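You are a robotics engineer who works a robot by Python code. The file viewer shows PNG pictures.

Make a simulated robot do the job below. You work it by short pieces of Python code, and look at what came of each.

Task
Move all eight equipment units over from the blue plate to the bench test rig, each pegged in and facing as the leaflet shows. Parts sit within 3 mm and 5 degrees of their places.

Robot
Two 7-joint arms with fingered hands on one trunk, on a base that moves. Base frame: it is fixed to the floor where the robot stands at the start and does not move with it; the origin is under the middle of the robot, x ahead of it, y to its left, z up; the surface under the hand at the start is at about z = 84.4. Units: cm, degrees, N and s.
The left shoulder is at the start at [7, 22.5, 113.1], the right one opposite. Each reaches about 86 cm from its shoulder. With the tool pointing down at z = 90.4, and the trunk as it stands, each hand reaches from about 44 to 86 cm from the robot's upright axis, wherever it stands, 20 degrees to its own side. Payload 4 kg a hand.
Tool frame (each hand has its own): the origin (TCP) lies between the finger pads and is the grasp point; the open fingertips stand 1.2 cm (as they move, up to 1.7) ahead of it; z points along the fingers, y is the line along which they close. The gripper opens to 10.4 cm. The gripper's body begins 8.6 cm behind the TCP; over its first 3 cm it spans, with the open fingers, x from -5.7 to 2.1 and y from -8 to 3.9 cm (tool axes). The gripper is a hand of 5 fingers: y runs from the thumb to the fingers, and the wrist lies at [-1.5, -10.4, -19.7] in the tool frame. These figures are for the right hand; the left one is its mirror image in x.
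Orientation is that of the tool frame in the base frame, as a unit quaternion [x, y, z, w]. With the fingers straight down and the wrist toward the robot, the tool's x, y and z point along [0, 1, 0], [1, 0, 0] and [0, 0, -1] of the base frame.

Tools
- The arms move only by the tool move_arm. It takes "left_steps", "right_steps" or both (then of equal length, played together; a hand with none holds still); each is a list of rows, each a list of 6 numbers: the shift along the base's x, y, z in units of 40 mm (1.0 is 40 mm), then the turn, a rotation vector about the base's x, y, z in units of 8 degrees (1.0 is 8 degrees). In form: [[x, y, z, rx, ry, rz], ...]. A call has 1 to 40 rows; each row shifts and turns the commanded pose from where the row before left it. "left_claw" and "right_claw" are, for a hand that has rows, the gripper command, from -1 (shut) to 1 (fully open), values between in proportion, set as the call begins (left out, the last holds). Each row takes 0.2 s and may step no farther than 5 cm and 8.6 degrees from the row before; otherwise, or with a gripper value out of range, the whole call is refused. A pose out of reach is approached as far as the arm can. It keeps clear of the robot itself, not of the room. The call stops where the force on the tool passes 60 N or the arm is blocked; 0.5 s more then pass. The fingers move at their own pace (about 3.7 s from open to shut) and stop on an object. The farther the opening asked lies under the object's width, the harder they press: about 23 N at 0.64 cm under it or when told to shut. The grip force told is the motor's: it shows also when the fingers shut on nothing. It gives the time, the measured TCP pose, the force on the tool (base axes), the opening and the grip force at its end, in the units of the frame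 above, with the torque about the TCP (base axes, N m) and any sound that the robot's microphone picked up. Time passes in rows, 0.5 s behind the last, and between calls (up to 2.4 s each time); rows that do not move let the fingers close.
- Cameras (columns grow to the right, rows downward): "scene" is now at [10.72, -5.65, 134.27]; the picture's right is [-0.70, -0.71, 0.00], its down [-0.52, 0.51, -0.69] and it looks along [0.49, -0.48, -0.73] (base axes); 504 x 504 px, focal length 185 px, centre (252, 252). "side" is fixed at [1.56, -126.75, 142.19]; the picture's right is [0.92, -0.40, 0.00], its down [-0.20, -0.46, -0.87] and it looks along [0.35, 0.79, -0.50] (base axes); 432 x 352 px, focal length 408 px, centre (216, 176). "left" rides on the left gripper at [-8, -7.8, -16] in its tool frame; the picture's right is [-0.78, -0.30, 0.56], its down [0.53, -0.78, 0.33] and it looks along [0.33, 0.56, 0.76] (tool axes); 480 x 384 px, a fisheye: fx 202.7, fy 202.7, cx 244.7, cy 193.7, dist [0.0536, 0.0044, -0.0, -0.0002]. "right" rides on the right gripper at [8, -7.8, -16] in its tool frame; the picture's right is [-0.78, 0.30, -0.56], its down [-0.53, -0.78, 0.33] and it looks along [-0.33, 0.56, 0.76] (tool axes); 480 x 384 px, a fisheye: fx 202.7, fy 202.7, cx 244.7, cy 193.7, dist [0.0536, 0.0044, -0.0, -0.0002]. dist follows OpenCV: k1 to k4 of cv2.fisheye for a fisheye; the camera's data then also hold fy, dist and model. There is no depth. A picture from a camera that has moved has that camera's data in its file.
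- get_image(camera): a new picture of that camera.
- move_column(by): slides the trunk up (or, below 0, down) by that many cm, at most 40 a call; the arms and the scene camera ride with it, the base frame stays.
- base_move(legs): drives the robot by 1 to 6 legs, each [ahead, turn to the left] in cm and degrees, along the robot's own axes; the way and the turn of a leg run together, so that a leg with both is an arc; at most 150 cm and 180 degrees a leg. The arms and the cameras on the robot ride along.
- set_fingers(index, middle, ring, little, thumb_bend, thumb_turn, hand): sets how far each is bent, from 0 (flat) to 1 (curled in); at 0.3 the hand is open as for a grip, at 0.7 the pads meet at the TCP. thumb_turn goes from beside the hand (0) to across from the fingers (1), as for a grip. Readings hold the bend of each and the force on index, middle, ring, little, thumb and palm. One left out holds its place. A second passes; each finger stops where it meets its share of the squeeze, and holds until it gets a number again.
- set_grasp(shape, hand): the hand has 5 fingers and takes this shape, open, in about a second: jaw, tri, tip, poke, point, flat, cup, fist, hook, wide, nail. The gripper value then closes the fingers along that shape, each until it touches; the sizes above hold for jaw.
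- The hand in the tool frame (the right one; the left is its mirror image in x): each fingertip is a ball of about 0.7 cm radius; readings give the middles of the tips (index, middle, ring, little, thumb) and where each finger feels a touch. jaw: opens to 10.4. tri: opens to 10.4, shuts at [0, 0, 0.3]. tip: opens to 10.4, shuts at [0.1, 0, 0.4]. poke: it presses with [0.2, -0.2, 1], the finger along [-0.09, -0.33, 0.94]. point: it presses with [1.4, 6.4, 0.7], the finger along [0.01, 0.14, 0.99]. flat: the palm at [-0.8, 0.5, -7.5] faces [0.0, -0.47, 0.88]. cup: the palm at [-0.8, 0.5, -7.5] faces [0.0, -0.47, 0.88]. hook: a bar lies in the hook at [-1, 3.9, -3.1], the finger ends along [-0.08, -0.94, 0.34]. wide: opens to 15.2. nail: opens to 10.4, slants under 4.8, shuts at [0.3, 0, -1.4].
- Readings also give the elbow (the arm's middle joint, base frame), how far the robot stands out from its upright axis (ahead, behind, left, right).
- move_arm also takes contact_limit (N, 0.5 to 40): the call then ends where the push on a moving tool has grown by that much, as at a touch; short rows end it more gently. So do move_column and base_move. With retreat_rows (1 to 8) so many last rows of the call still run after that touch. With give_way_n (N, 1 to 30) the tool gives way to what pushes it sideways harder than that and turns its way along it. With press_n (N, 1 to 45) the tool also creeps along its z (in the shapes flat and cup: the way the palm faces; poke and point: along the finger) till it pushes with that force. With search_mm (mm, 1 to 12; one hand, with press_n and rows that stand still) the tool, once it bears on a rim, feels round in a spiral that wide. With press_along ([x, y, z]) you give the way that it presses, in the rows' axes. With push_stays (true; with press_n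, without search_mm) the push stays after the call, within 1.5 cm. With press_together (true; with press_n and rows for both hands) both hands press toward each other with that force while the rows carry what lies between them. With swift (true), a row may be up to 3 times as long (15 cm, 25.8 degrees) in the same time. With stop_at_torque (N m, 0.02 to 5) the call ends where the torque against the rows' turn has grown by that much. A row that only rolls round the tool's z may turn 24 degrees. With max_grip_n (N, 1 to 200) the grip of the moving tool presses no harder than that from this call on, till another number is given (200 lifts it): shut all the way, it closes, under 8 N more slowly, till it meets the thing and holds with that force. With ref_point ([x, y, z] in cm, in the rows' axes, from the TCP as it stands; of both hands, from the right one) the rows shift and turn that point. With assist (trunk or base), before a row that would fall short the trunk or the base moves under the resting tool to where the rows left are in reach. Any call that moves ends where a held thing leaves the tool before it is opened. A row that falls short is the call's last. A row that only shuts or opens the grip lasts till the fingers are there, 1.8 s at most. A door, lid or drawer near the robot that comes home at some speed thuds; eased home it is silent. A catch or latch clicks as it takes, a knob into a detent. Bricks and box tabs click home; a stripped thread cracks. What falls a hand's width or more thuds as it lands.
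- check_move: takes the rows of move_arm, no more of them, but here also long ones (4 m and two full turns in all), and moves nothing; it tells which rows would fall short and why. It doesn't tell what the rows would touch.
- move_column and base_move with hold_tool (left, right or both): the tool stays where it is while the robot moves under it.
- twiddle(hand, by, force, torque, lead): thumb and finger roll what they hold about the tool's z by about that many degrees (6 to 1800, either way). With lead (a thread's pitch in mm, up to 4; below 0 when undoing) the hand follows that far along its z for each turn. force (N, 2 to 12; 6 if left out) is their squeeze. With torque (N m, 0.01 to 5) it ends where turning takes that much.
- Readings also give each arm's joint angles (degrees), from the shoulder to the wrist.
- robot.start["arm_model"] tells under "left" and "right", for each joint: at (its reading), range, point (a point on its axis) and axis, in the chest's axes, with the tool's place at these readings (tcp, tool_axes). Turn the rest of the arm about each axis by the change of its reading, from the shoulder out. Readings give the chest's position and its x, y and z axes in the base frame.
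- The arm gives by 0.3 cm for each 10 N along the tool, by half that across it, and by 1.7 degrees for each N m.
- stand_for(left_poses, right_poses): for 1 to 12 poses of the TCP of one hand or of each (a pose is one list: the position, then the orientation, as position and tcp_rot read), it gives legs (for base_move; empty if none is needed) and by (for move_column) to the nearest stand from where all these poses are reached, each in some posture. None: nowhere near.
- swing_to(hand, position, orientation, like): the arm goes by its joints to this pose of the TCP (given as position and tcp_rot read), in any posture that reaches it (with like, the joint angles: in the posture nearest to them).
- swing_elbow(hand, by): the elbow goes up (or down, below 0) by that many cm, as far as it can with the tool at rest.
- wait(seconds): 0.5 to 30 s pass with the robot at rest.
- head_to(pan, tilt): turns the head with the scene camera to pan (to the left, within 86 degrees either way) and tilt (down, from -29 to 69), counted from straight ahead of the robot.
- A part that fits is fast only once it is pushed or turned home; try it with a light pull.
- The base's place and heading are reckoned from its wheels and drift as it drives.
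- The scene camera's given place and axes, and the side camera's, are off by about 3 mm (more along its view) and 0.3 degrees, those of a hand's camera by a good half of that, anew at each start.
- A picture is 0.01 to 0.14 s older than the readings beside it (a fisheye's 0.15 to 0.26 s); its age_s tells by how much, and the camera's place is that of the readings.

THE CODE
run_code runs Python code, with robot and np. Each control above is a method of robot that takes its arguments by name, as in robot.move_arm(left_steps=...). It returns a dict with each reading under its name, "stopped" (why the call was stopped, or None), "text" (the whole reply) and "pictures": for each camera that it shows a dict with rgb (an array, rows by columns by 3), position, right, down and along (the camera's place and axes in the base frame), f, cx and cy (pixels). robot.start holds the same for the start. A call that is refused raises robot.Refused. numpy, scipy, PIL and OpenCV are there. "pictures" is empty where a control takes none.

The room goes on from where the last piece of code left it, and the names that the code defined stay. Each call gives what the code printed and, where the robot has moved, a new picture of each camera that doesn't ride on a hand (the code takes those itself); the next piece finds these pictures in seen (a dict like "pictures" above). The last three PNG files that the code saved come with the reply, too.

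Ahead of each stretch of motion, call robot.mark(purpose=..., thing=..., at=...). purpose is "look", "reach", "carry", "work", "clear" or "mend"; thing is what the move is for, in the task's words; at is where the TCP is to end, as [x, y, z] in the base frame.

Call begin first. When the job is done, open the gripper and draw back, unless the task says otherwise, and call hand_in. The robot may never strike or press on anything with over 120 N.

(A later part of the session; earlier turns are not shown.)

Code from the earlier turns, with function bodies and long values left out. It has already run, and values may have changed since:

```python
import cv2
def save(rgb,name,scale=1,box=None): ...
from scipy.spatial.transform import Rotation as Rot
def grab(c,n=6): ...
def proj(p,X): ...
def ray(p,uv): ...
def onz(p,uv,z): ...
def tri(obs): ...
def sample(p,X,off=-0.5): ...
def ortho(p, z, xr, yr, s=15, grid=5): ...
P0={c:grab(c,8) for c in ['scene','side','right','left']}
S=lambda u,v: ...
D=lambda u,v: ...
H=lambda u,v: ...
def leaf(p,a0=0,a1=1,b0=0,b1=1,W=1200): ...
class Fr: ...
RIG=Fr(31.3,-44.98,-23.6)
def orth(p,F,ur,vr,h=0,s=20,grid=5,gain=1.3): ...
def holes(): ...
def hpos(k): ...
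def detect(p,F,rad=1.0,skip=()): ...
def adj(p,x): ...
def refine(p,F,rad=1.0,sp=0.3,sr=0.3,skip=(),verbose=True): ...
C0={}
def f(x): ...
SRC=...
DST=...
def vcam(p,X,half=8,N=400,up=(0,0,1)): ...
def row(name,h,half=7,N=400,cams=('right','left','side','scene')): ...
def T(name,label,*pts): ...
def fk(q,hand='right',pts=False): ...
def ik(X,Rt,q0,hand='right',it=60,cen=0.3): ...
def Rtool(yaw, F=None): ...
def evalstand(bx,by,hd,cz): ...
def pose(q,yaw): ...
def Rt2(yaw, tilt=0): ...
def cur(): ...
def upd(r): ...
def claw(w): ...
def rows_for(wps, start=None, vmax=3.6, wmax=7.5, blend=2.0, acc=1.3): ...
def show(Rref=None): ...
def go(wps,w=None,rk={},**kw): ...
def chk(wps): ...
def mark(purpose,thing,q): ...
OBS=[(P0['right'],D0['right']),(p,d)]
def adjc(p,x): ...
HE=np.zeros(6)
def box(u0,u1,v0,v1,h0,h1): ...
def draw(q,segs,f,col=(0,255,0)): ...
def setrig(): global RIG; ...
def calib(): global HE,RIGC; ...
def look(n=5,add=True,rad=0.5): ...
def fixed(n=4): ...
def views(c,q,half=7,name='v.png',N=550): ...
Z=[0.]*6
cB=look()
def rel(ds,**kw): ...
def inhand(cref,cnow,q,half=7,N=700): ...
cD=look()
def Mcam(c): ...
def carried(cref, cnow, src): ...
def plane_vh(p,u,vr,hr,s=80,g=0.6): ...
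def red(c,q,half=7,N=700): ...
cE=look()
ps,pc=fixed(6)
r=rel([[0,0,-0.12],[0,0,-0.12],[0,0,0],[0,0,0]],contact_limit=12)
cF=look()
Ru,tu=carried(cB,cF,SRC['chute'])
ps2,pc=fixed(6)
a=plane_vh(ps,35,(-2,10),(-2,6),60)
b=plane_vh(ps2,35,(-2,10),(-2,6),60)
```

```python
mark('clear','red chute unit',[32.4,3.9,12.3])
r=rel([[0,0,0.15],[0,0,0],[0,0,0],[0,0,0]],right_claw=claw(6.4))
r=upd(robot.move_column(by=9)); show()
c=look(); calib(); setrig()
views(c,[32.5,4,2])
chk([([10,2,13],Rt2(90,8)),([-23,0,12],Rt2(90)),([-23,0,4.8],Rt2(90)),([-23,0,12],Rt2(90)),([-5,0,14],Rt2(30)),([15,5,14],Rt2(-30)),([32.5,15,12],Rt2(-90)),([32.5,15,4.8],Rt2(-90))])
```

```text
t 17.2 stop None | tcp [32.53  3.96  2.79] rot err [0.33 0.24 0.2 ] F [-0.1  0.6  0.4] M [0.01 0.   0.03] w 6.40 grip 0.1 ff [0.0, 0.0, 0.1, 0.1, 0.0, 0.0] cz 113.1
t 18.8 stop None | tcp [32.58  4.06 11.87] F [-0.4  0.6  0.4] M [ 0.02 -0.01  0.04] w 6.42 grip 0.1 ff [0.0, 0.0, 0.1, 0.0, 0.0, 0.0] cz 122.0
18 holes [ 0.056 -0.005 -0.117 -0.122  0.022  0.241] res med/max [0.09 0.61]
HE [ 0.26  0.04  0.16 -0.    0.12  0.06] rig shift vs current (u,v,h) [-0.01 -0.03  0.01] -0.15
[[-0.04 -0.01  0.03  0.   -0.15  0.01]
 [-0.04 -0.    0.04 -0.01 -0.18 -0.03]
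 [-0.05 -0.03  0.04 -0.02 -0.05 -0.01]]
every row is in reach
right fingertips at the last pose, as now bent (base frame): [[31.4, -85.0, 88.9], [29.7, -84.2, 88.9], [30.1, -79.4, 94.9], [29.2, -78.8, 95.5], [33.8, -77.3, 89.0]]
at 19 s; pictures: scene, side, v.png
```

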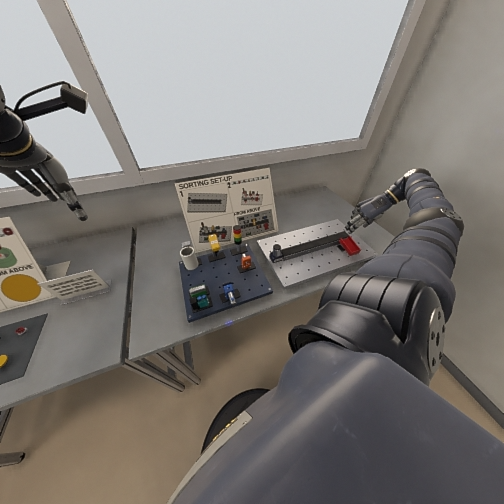

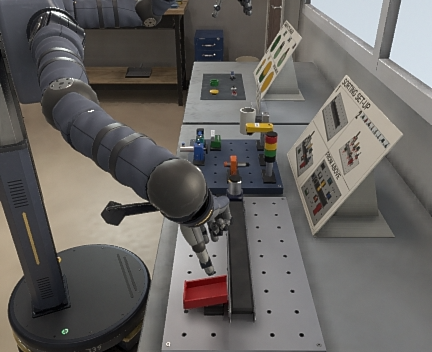

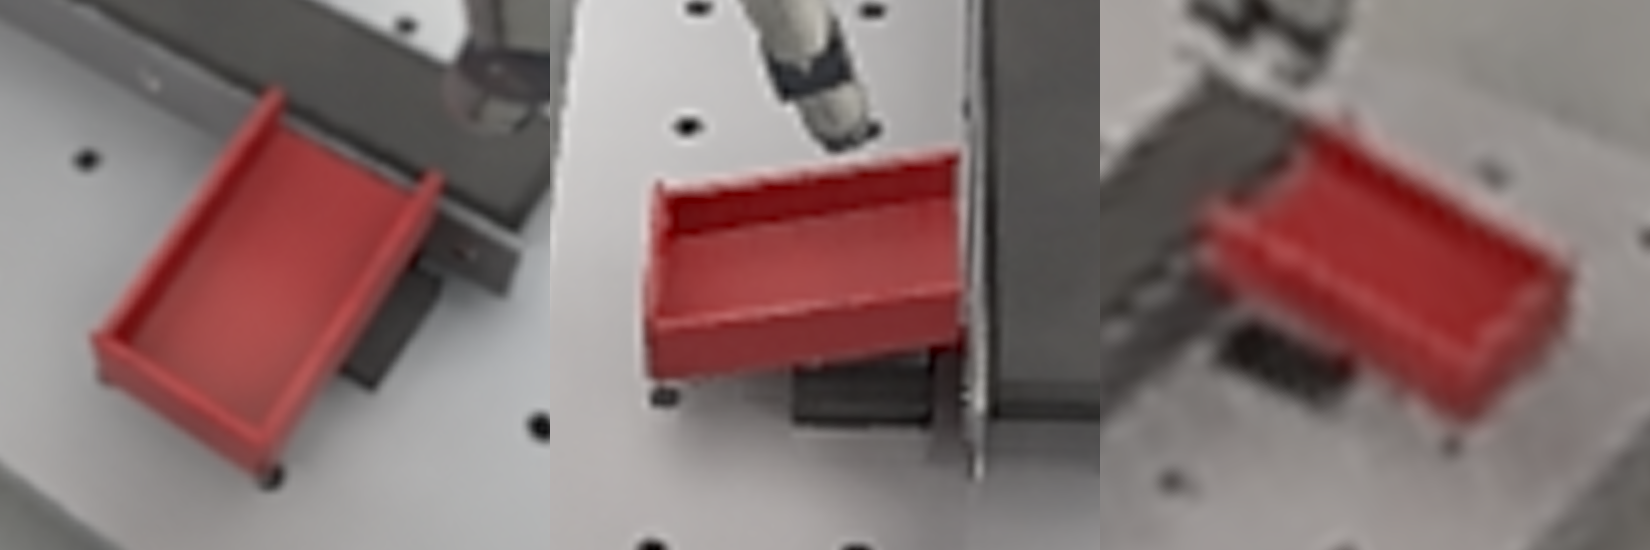

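```python
def vtcp(c):
    # TCP pose in the rig frame as seen by the hole grid
    c0=c['raw']; dR=Mcam(c)@Mcam(c0).T; X,R=c['tcp']
    return RIG.l(c['position']+dR@(X-c0['position'])),dR@R
RG=Rt2(90)
mark('reach','blue pusher unit',[-23,0,4.7])
r=go([([10,1.5,12.5],Rt2(90,8)),([-21.5,0,11.5],RG),([-23,0,8.3],RG)],w=5.4,rk=dict(vmax=4.2))
print(r['right_joint angles'],r['right_elbow'])
c=look(); print(np.round(vtcp(c)[0],2))
q=vcam(c,RIG.w([-23,-1,3.5]),7,900)
draw(q,box(-3.4,3.4,-1.7,1.7,0,0.6)+box(-1.4,1.4,-1.4,1.4,0.6,5.5),lambda a:RIG.w(a+[-23,0,0]))
save(q['rgb'],'b.png')
q=vcam(c,RIG.w([-33,2,3]),6,900)
draw(q,box(-0.7,2.5,-1.3,1.3,0.6,4.2)+box(-2.9,-0.7,-1.1,1.1,0.6,5.05),lambda a:RIG.w(a+[-33,0,0]))
save(q['rgb'],'c.png')
views(c,[-23,0,5])
```

```text
t 22.8 stop None | tcp [-23.16  -0.15   8.44] rot err [-0.29 -0.29  0.2 ] F [ 0.4 -0.7  0. ] M [ 0.02 -0.02  0.03] w 5.34 grip 0.1 ff [0.0, 0.0, 0.1, 0.0, 0.1, 0.0] cz 122.2
[-54.6, 111.6, 28.8, 122.2, 111.0, -26.9, -37.3] [18.49, -52.61, 127.99]
8 holes [ 0.066  0.156 -0.057  0.085  0.016  0.04 ] res med/max [0.06 0.87]
[-23.35  -0.17   8.38]
at 23 s; pictures: scene, side, b.png, c.png, v.png
```

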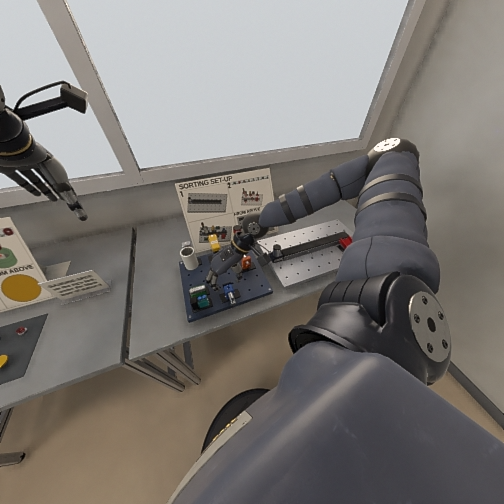

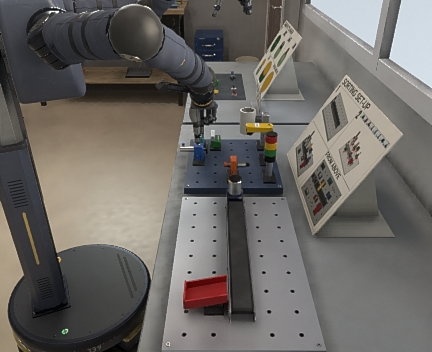

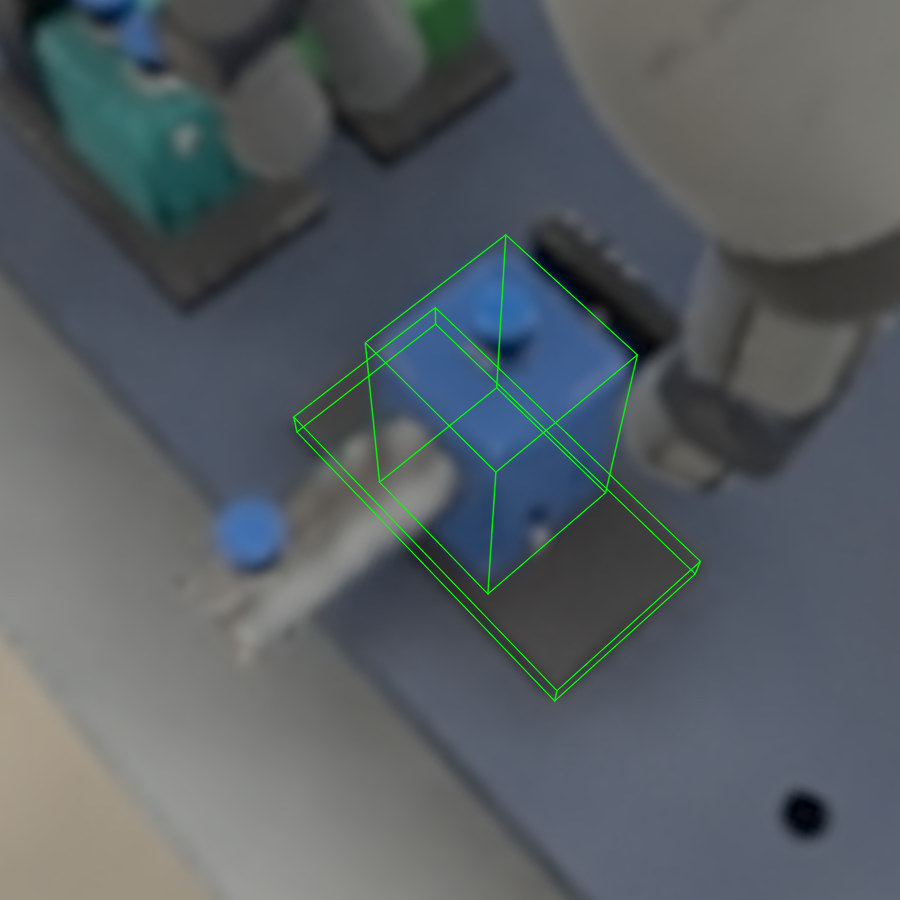

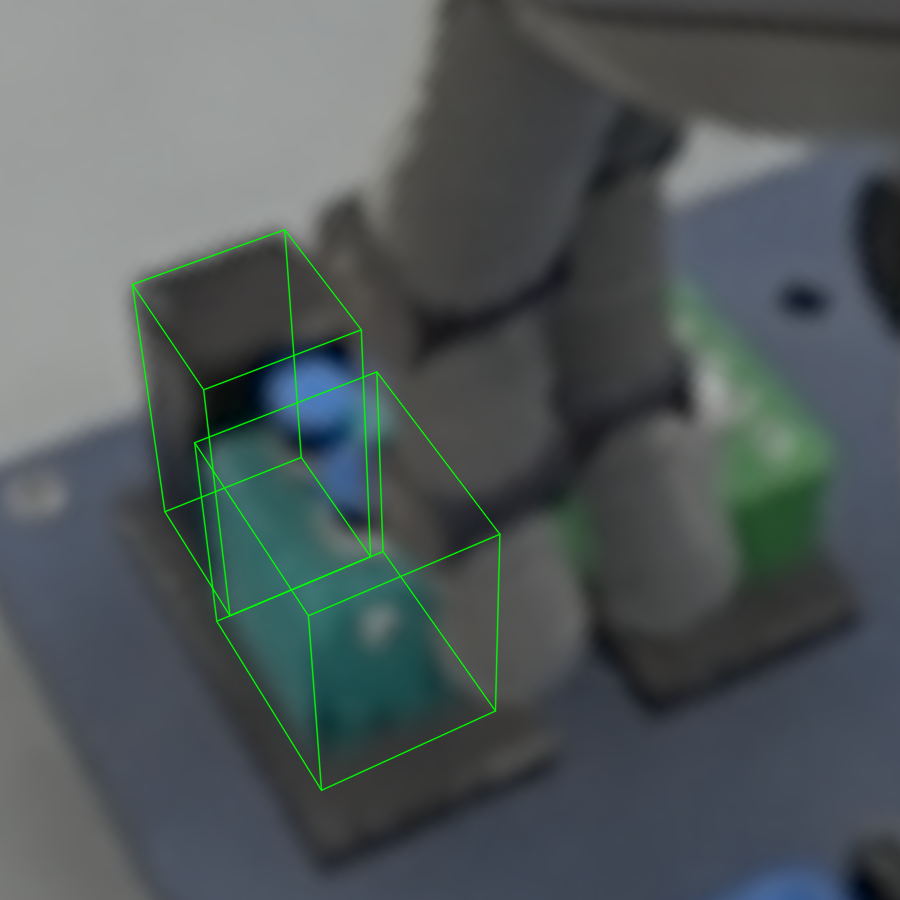

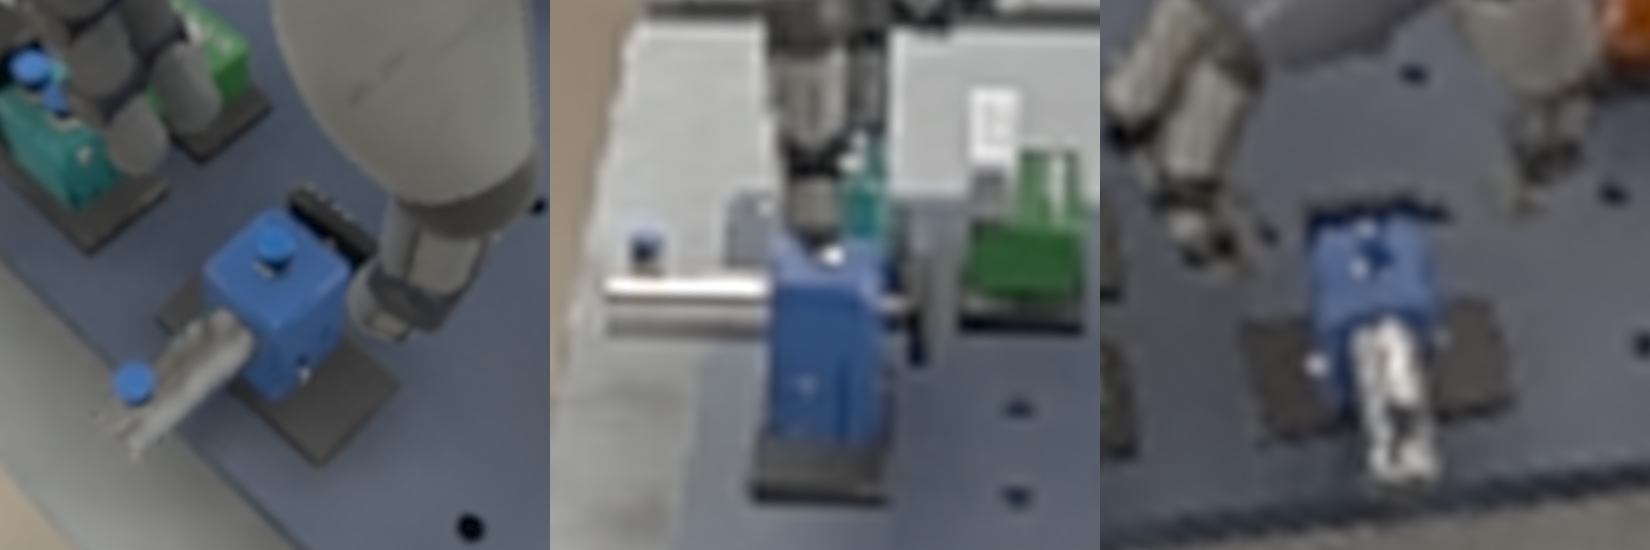

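```python
def vgo(c,q,R,n=None,prof=None,**kw):
    # go from the seen pose to q,R: sideways part is done in the first rows
    x,Rv=vtcp(c); d=np.array(q,float)-x; w=np.degrees(Rot.from_matrix(R@Rv.T).as_rotvec())@RIG.R
    prof=np.array(prof or [0.6,1.2,1.2,0.8,0.3],float); prof/=prof.sum(); side=np.zeros(len(prof)); side[:2]=0.5
    return rel([[d[0]*s,d[1]*s,d[2]*p,*(w*s)] for s,p in zip(side,prof)],**kw)
def shut(f=20):
    r=upd(robot.move_arm(right_steps=[Z],right_claw=-1,max_grip_n=f)); show(RG); print(r['right_touch']); return r
vgo(c,[-23,0,4.7],RG,right_claw=claw(4.2))
cA=look(); print(np.round(vtcp(cA)[0],2))
r=shut(22)
cB=look(); print(np.round(vtcp(cB)[0],2))
save(np.hstack([vcam(k,RIG.w([-23,-1,3]),6,700)['rgb'] for k in (cA,cB)]),'a.png')
```

```text
t 24.0 stop None | tcp [-22.65   0.18   4.67] rot err [0.42 0.21 0.2 ] F [-0.1 -0.2 -0.2] M [-0.01 -0.03  0.  ] w 4.17 grip 0.1 ff [0.0, 0.0, 0.0, 0.0, 0.1, 0.1] cz 122.1
7 holes [-0.061  0.066  0.043  0.092 -0.049  0.08 ] res med/max [0.07 0.26]
[-22.72   0.09   4.73]
t 26.2 stop None | tcp [-22.62   0.15   4.66] rot err [ 0.43  0.21 -0.27] F [-0.2 -0.5  0.4] M [-0.02  0.    0.07] w 2.44 grip 21.7 ff [9.6, 10.3, 0.0, 0.1, 20.3, 0.0] cz 122.1
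[[0.73, 1.74, 0.47], [-0.92, 1.75, 0.37], None, None, [-0.03, -1.03, 0.23]]
8 holes [ 0.     0.01  -0.004 -0.005  0.002  0.433] res med/max [0.05 0.67]
[-22.69   0.09   4.65]
at 26 s; pictures: scene, side, a.png
```

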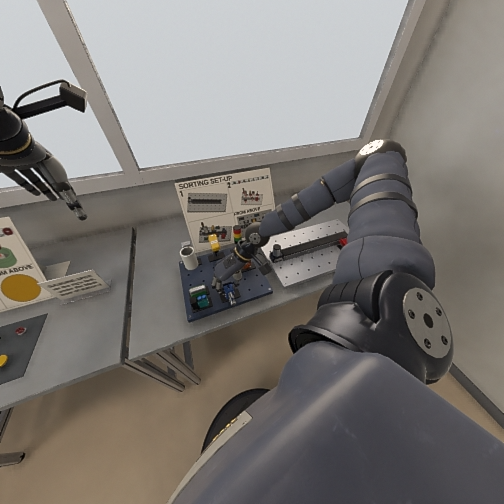

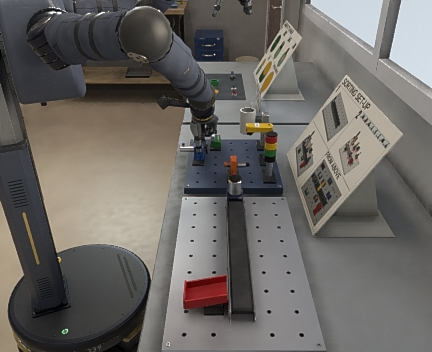

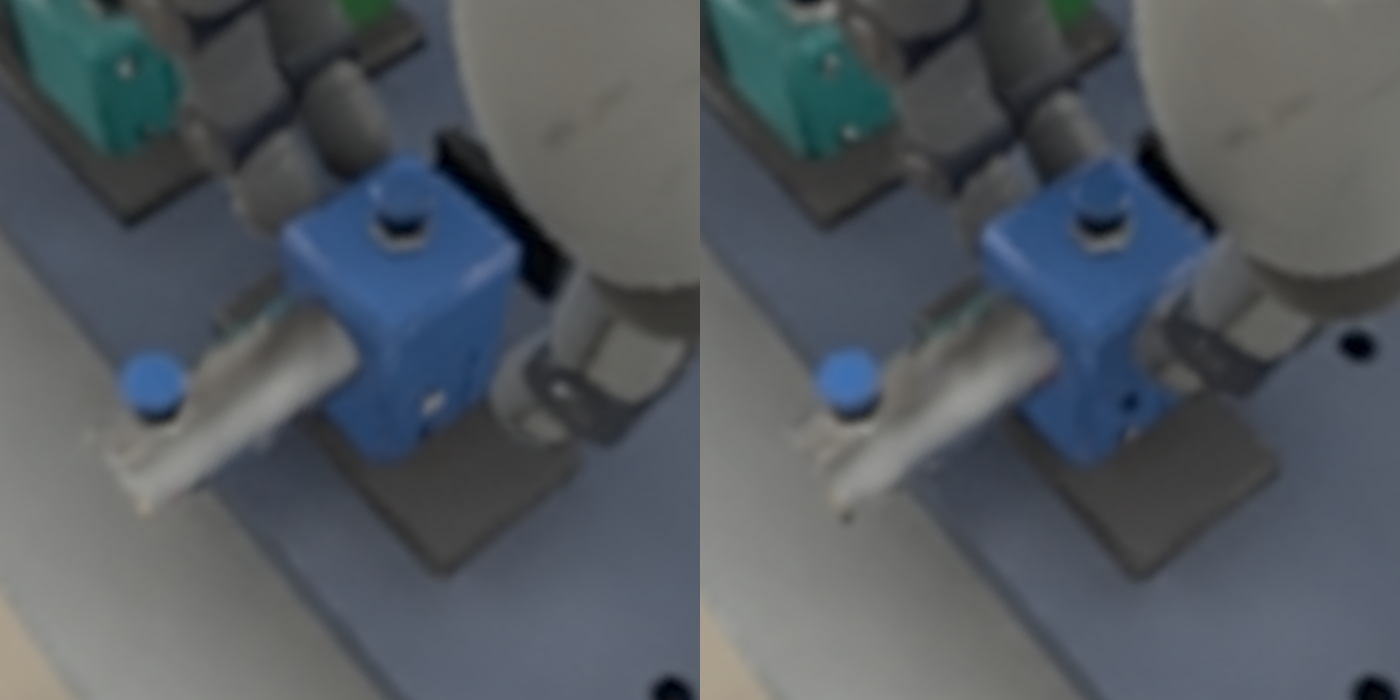

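```python
mark('carry','blue pusher unit',[32.5,15,4.7])
r=rel([[0,0,0.3],[0,0,0.6],[0,0,0.9],[0,0,1.2],[0,0,1.0]]); print(r['right_touch'])
rr=robot.get_image(camera='right'); print(rr.keys(), rr['text'][:300])
cC=look(); print(np.round(vtcp(cC)[0],2))
save(inhand(cB,cC,[-23,-1,3],6),'a.png')
views(cC,[-23,0,6])
```

```text
t 27.6 stop None | tcp [-22.57   0.19   8.75] rot err [ 0.42  0.21 -0.39] F [ 0.1 -0.3 -1.3] M [ 0.04 -0.02  0.01] w 2.44 grip 22.1 ff [9.8, 10.2, 0.0, 0.0, 20.0, 0.0] cz 122.1
[[0.8, 1.74, 0.42], [-0.89, 1.67, 0.34], None, None, [-0.04, -1.1, 0.25]]
dict_keys(['stopped', 'text', 'taken', 'pictures']) taken
9 holes [ 0.055  0.091 -0.123  0.092 -0.021 -0.026] res med/max [0.09 0.15]
[-22.7    0.21   8.64]
at 28 s; pictures: scene, side, a.png, v.png
```

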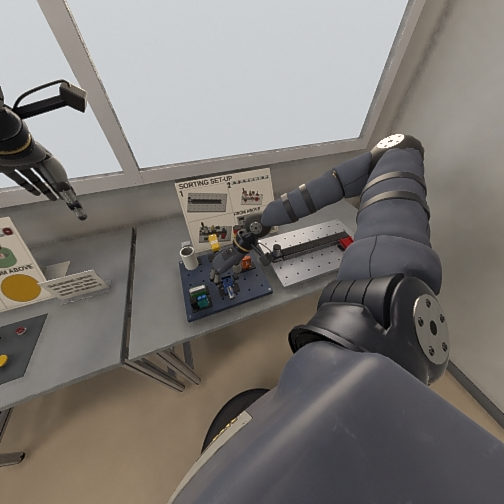

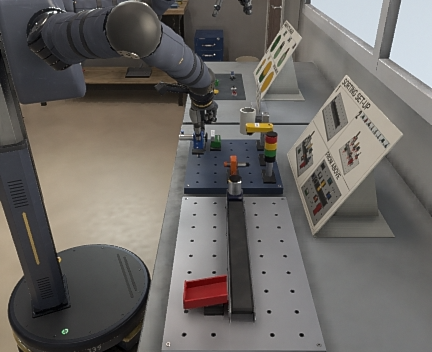

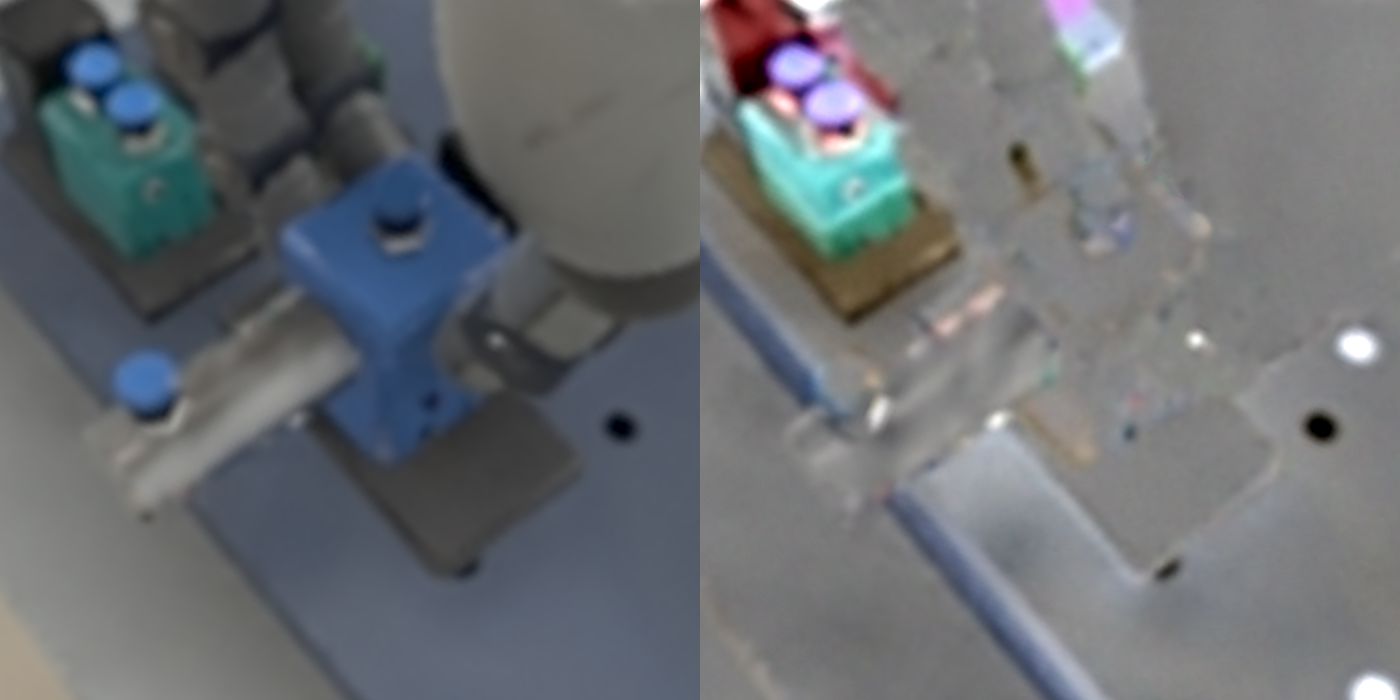

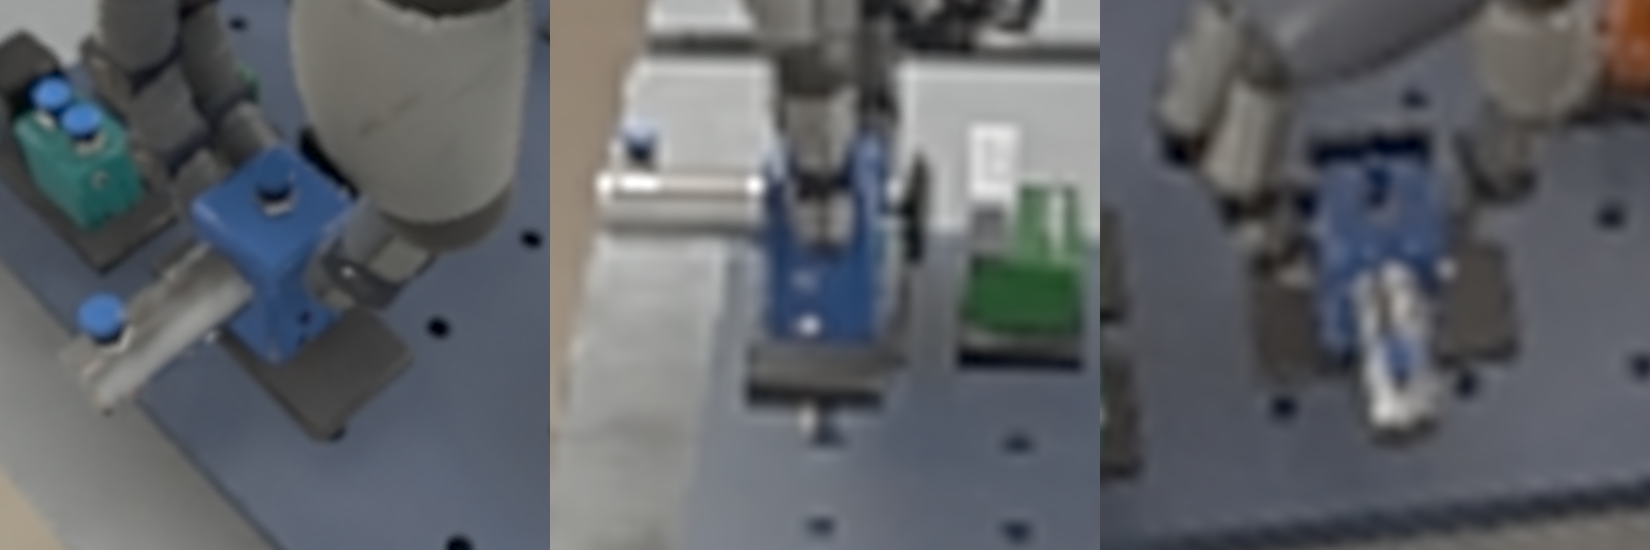

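```python
def look(n=5,add=True,rad=0.5):
    p=grab('right',n+1); c0=adjc(p,HE)
    try:
        c,d=refine(c0,RIG,rad,sp=0.1,sr=0.22)
        d=[e for e in d if np.linalg.norm(proj(c,RIG.w(hpos(e[0])))-e[1])<0.35]
        if add and len(d)>=4: OBS.append((p,d))
    except Exception as e:
        print('no holes'); c=dict(c0)
    c['tcp']=cur(); c['raw']=c0
    print('seen tcp',np.round(vtcp(c)[0],2))
    return c
def target(name,cref):
    x,R=vtcp(cref); Rz=Rot.from_euler('z',DST[name][2],degrees=True).as_matrix()
    return np.array([*DST[name][:2],0])+Rz@(x-[*SRC[name],0]),Rz@R
def uerr(name,cref,c):
    Ru,tu=carried(cref,c,SRC[name]); Rz=Rot.from_euler('z',DST[name][2],degrees=True).as_matrix()
    e=tu-[*DST[name][:2],0]; w=np.degrees(Rot.from_matrix(Ru@Rz.T).as_rotvec()); print('unit off',np.round(e,2),'rot',np.round(w,2)); return e,w
def safe_go(wps,w=None,rk={},**kw):
    rows=rows_for(wps,**rk); t=robot.check_move(right_steps=rows)['text']
    if not t.startswith('every row'): print(t); raise RuntimeError('reach')
    return go(wps,w,rk,**kw)
Xt,RG=target('pusher',cB); print(Xt)
r=safe_go([([-19,0,12],Rt2(80)),([7,1,13],Rt2(-10)),(Xt+[-1.5,-0.6,7],Rt2(-88)),(Xt+[0,0,5.5],RG),(Xt+[0,0,2.1],RG)],rk=dict(vmax=3.2,wmax=8,blend=1.5,acc=0.9))
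print(r['right_joint angles'],r['right_elbow'],r['right_touch'])
cD=look(); uerr('pusher',cB,cD)
save(inhand(cB,cD,[-23,-1,3],6),'a.png')
ps,pc=fixed(8); save(plane_vh(ps,35,(10,22),(-2,9),80),'b.png')
views(cD,[32.5,15,3])
```

```text
[32.18757786 14.91134876  4.65380434]
t 34.3 stop None | tcp [31.87 14.98  6.68] rot err [0.34 0.07 0.26] F [-0.8  0.5 -1.4] M [0.01 0.02 0.  ] w 2.36 grip 22.1 ff [9.7, 10.2, 0.0, 0.0, 19.8, 0.1] cz 122.2
[1.6, 67.2, 14.6, 63.2, 25.5, -88.5, 82.4] [9.1, -53.33, 109.92] [[0.78, 1.7, 0.4], [-0.91, 1.76, 0.47], None, None, [-0.01, -1.07, 0.24]]
13 holes [ 0.066  0.034 -0.109  0.026 -0.071 -0.047] res med/max [0.14 0.33]
seen tcp [31.79 15.04  6.56]
unit off [-0.13  0.19  1.84] rot [0.24 0.1  0.3 ]
at 34 s; pictures: scene, side, a.png, b.png, v.png
```

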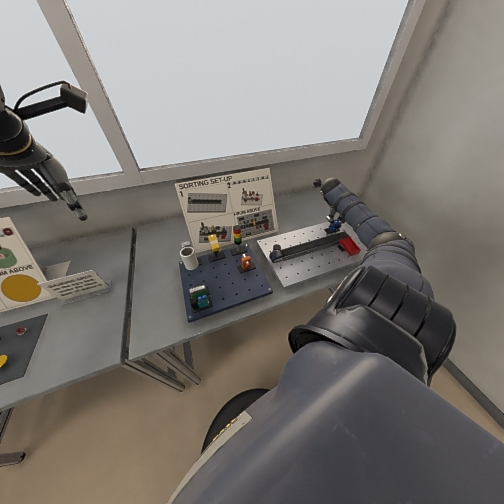

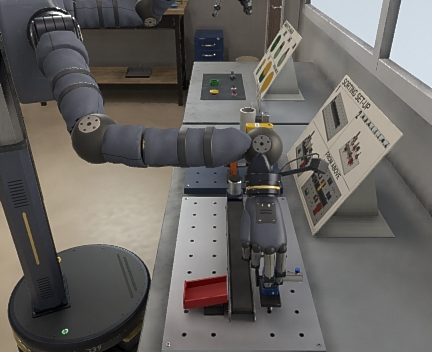

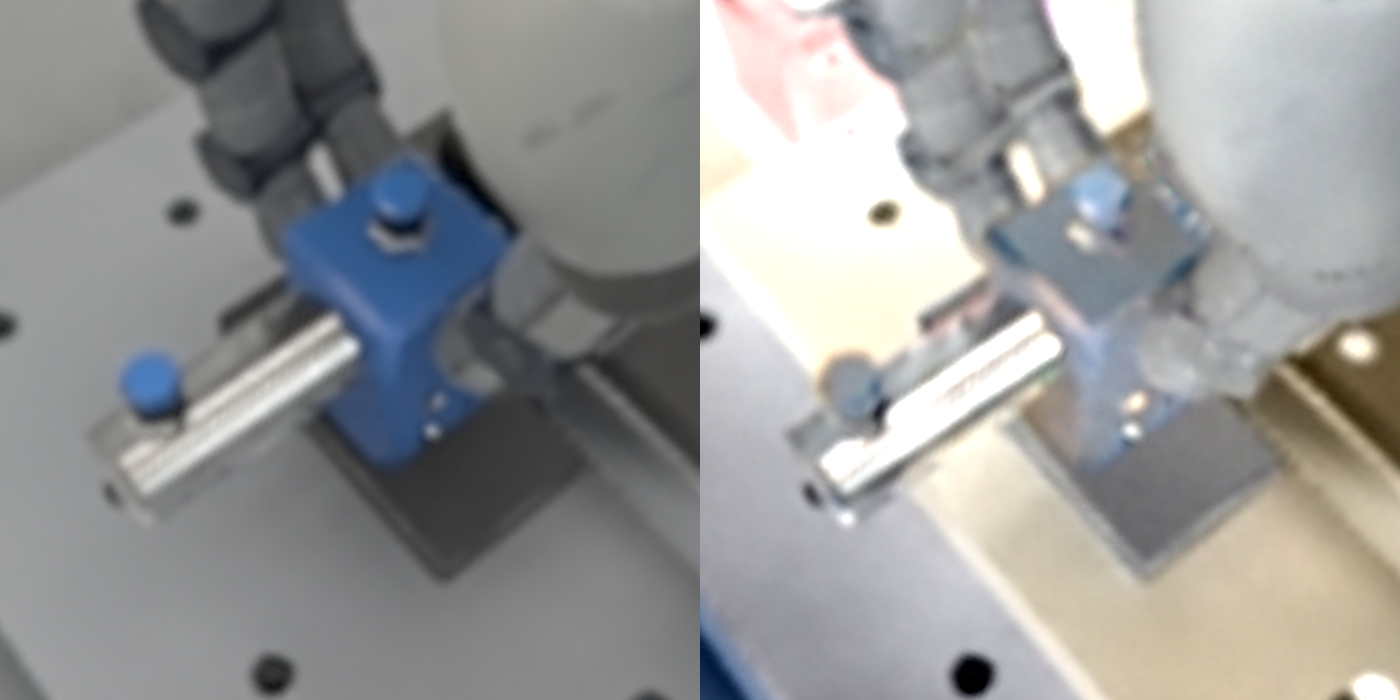

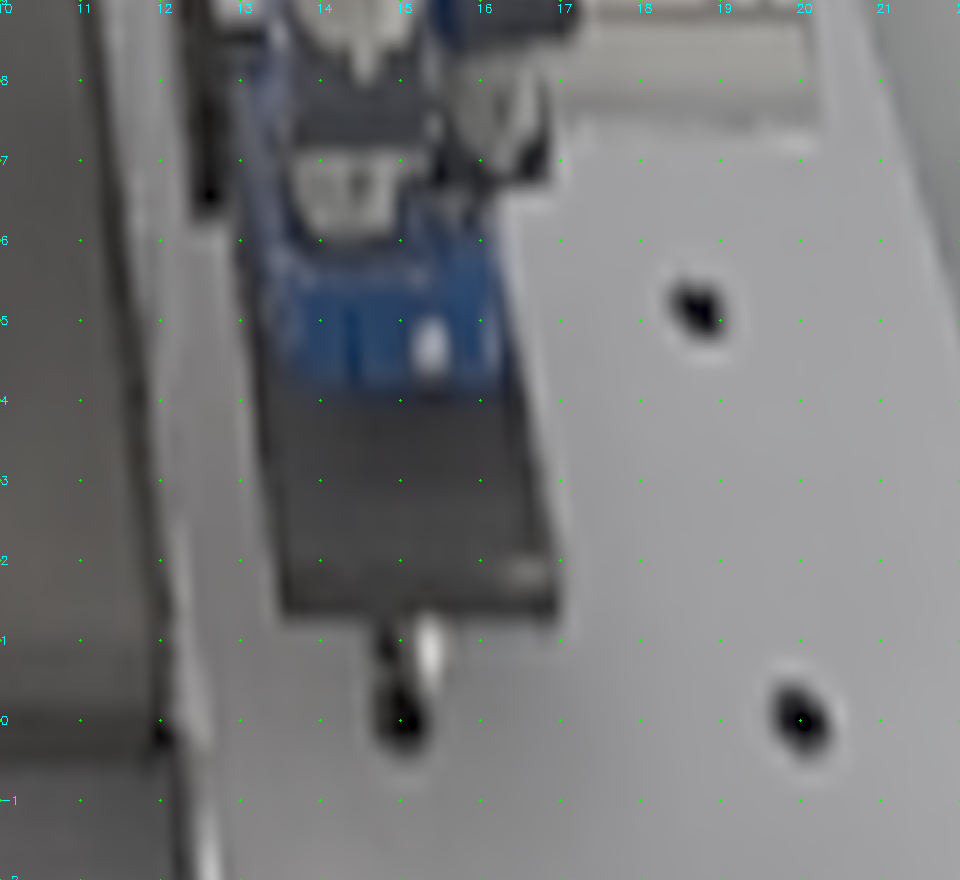

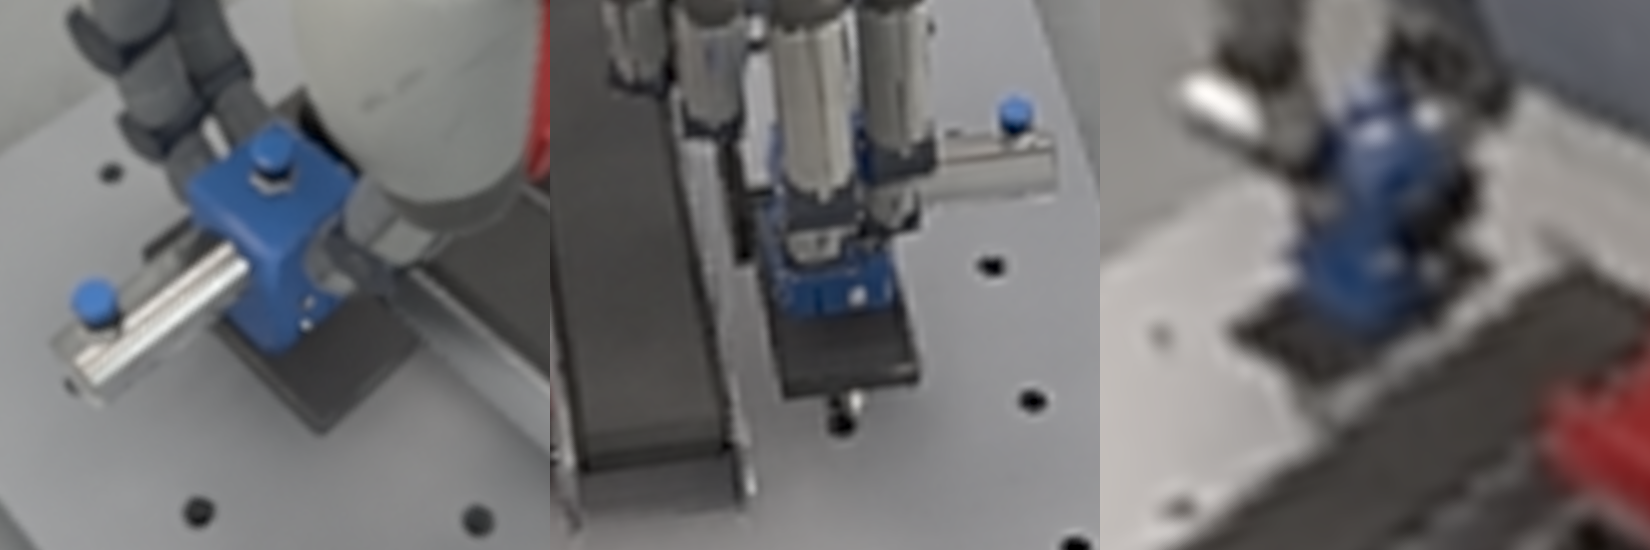

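```python
X0=np.array(robot.start['right_position']); R0=Rot.from_quat(robot.start['right_tcp_rot']).as_matrix()
_p=adj(P0['right'],np.zeros(6)); MR=Mcam(_p).T@R0; MT=Mcam(_p).T@(X0-_p['position'])
def ctcp(c): return c['position']+Mcam(c)@MT,Mcam(c)@MR
def vtcp(c):
    X,R=ctcp(c); return RIG.l(X),R
def cur():
    return ctcp(adj(robot.get_image(camera='right')['pictures']['right'],np.zeros(6)))
print(np.round(vtcp(cB)[0],2),np.round(vtcp(cD)[0],2),np.round(RIG.l(cur()[0]),2))
def insert(du,dv,h,w=(0,0,0),extra=0.25,lim=7):
    tot=h+extra; n=int(np.ceil((tot-0.1)/0.27)); 
    r=rel([[du,dv,-0.1,*w]]+[[0,0,-(tot-0.1)/n]]*n+[[0,0,0]],contact_limit=lim); print(r['right_touch']); return r
r=insert(0.15,-0.1,1.84,(0,0,-0.3))
cE=look(); uerr('pusher',cB,cE)
ps,pc=fixed(8); save(plane_vh(ps,35.9,(10,22),(-2,6),70),'b.png')
views(cE,[32.5,15,2])
```

```text
[-22.89   0.44   4.76] [32.27 14.72  6.6 ] [32.2  14.97  6.69]
t 36.5 stop None | tcp [32.2  14.85  4.78] rot err [ 0.35 -0.18  0.2 ] F [-0.5 -0.8  0.4] M [-0.02 -0.04  0.01] w 2.36 grip 21.7 ff [9.4, 10.4, 0.0, 0.0, 20.2, 0.0] cz 122.2
[[0.83, 1.68, 0.36], [-0.91, 1.76, 0.35], None, None, [-0.05, -1.06, 0.25]]
12 holes [ 0.01  -0.099 -0.008  0.018  0.021  0.095] res med/max [0.14 0.42]
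seen tcp [32.45 14.6   4.81]
unit off [0.07 0.07 0.05] rot [ 0.25 -0.04  0.36]
at 37 s; pictures: scene, side, b.png, v.png
```

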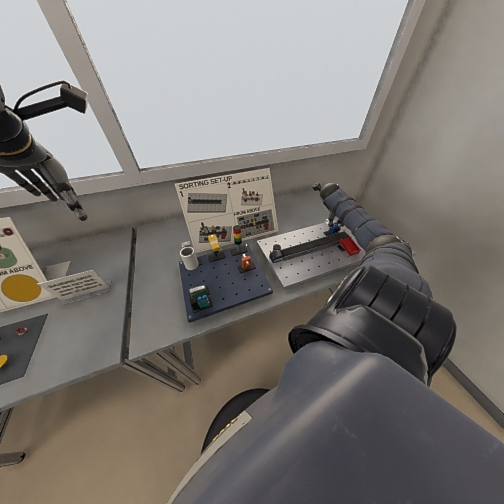

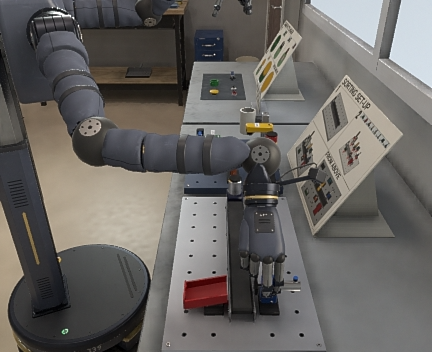

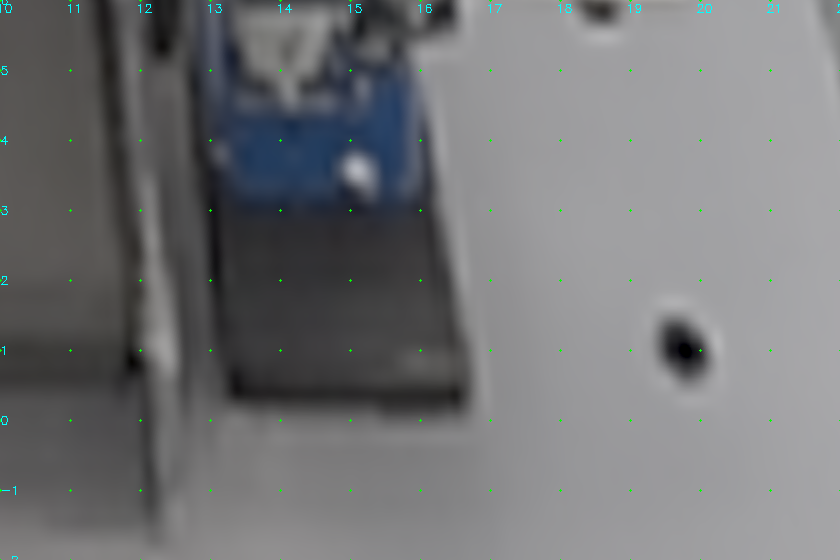

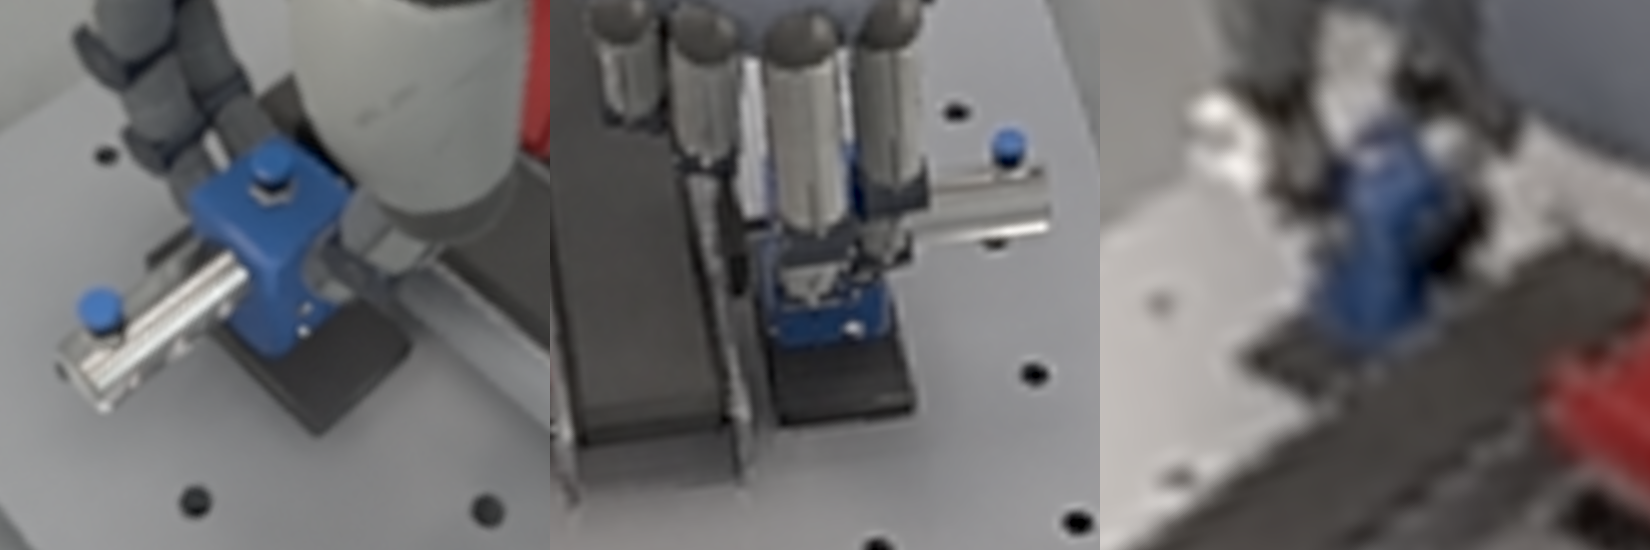

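```python
def vtcp(c):
    c0=c['raw']; dR=Mcam(c)@Mcam(c0).T; X,R=c['tcp']
    return RIG.l(c['position']+dR@(X-c0['position'])),dR@R
mark('work','blue pusher unit',[32.2,14.85,4.6])
r=rel([[0,0,-0.17],[0,0,-0.17],[0,0,0]],contact_limit=10); print(r['right_touch'])
cF=look(); uerr('pusher',cB,cF)
ps,pc=fixed(8); save(plane_vh(ps,35.9,(10,22),(-2,6),70),'b.png')
```

```text
t 37.3 stop None | tcp [32.41 14.91  4.72] rot err [ 0.47 -0.4   0.14] F [ 0.5 -0.6  4.3] M [-0.   -0.04 -0.04] w 2.36 grip 22.1 ff [11.5, 11.1, 0.0, 0.1, 21.5, 0.1] cz 122.2
[[0.96, 1.69, 0.41], [-0.85, 1.71, 0.38], None, None, [-0.01, -1.08, 0.15]]
12 holes [ 0.021  0.073 -0.005  0.108 -0.056  0.067] res med/max [0.13 0.33]
seen tcp [32.31 14.92  4.69]
unit off [ 0.09  0.09 -0.03] rot [ 0.4  -0.14  0.28]
at 37 s; pictures: scene, side, b.png
```

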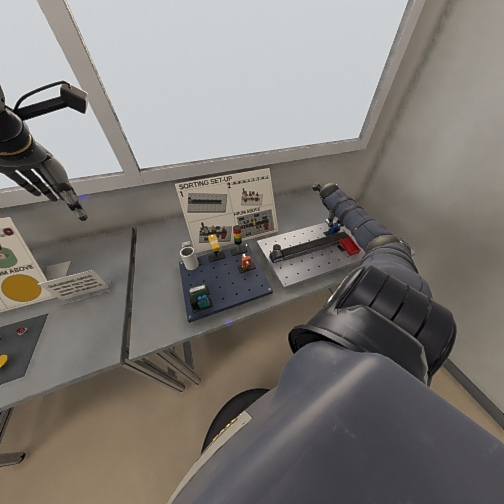

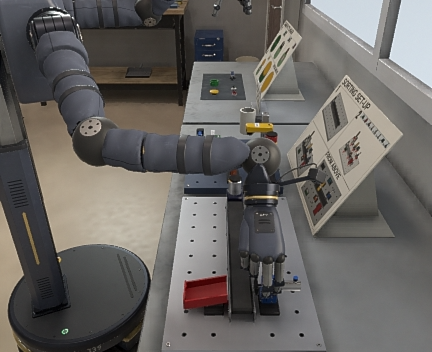

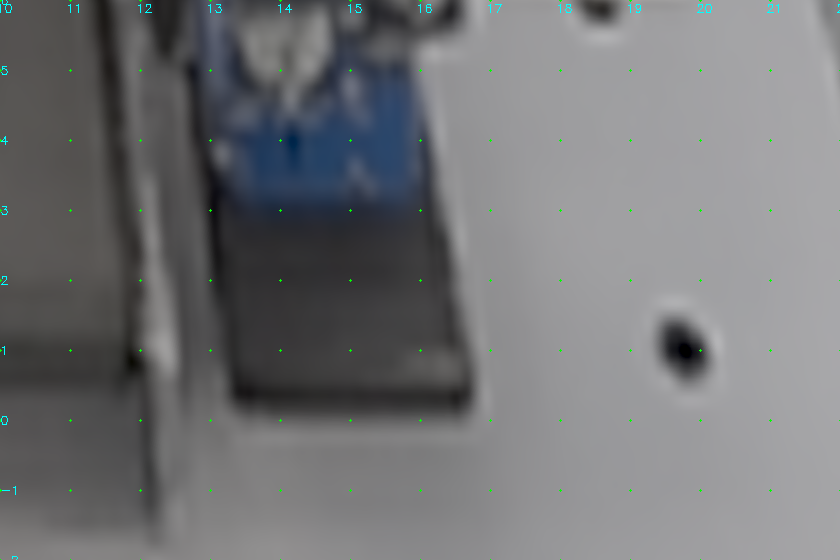

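```python
def release(thing,w,up=6.5,n=3):
    x=RIG.l(cur()[0]); mark('clear',thing,x+[0,0,up])
    return rel([[0,0,0.2]]+[[0,0,0]]*n,right_claw=claw(w))
release('blue pusher unit',4.8,n=2)
x=RIG.l(cur()[0]); Rn=cur()[1]
RG=Rt2(90)
mark('reach','orange sensor unit',[-13,10,5.0])
r=safe_go([(x+[0,0,6],Rn),([8,9,12],Rt2(10)),([-12,10,11],RG),([-13,10,8.2],RG)],w=5.2,rk=dict(vmax=3.8,wmax=8.3,blend=1.5,acc=1.1))
print(r['right_joint angles'],r['right_elbow'],r['right_fingertips'])
c=look(); calib()
q=vcam(c,RIG.w([-13,10,3.5]),6,900)
draw(q,box(-3.4,3.4,-1.7,1.7,0,0.6)+box(-1.7,1.7,-0.8,0.8,0.6,6.3),lambda a:RIG.w(a+[-13,10,0]))
save(q['rgb'],'b.png')
ps,pc=fixed(8); save(plane_vh(ps,-11.3,(6,16),(-1,10),80),'a.png')
```

```text
t 39.0 stop None | tcp [32.35 14.76  4.56] rot err [ 0.38 -0.13  0.23] F [0.3 0.3 0.9] M [ 0.03 -0.01  0.  ] w 4.84 grip 0.2 ff [0.0, 0.0, 0.1, 0.0, 0.0, 0.0] cz 122.2
t 45.1 stop None | tcp [-13.31   9.92   8.16] rot err [ 0.18 -0.28 -0.21] F [-1.  -0.4  0.1] M [-0.06  0.03 -0.03] w 5.09 grip 0.1 ff [0.1, 0.0, 0.0, 0.1, 0.0, 0.0] cz 122.0
[16.1, 66.9, -14.2, 98.8, 97.9, -73.8, -55.1] [12.46, -52.69, 109.43] [[0.92, 3.35, 0.37], [-0.85, 3.31, 0.39], [-2.44, -0.77, -5.64], [-3.71, -0.8, -6.13], [0.03, -3.35, 0.26]]
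17 holes [-0.003 -0.045  0.081  0.092 -0.125 -0.06 ] res med/max [0.08 0.28]
seen tcp [-13.3    9.96   8.26]
HE [0.24 0.04 0.17 0.02 0.13 0.05] rig shift vs current (u,v,h) [ 0.02 -0.   -0.01] -0.01
[[ 0.   -0.08  0.04  0.07  0.01 -0.07]
 [ 0.    0.05 -0.03 -0.07 -0.07 -0.07]
 [ 0.05  0.02 -0.09  0.    0.15  0.05]]
at 45 s; pictures: scene, side, b.png, a.png
```

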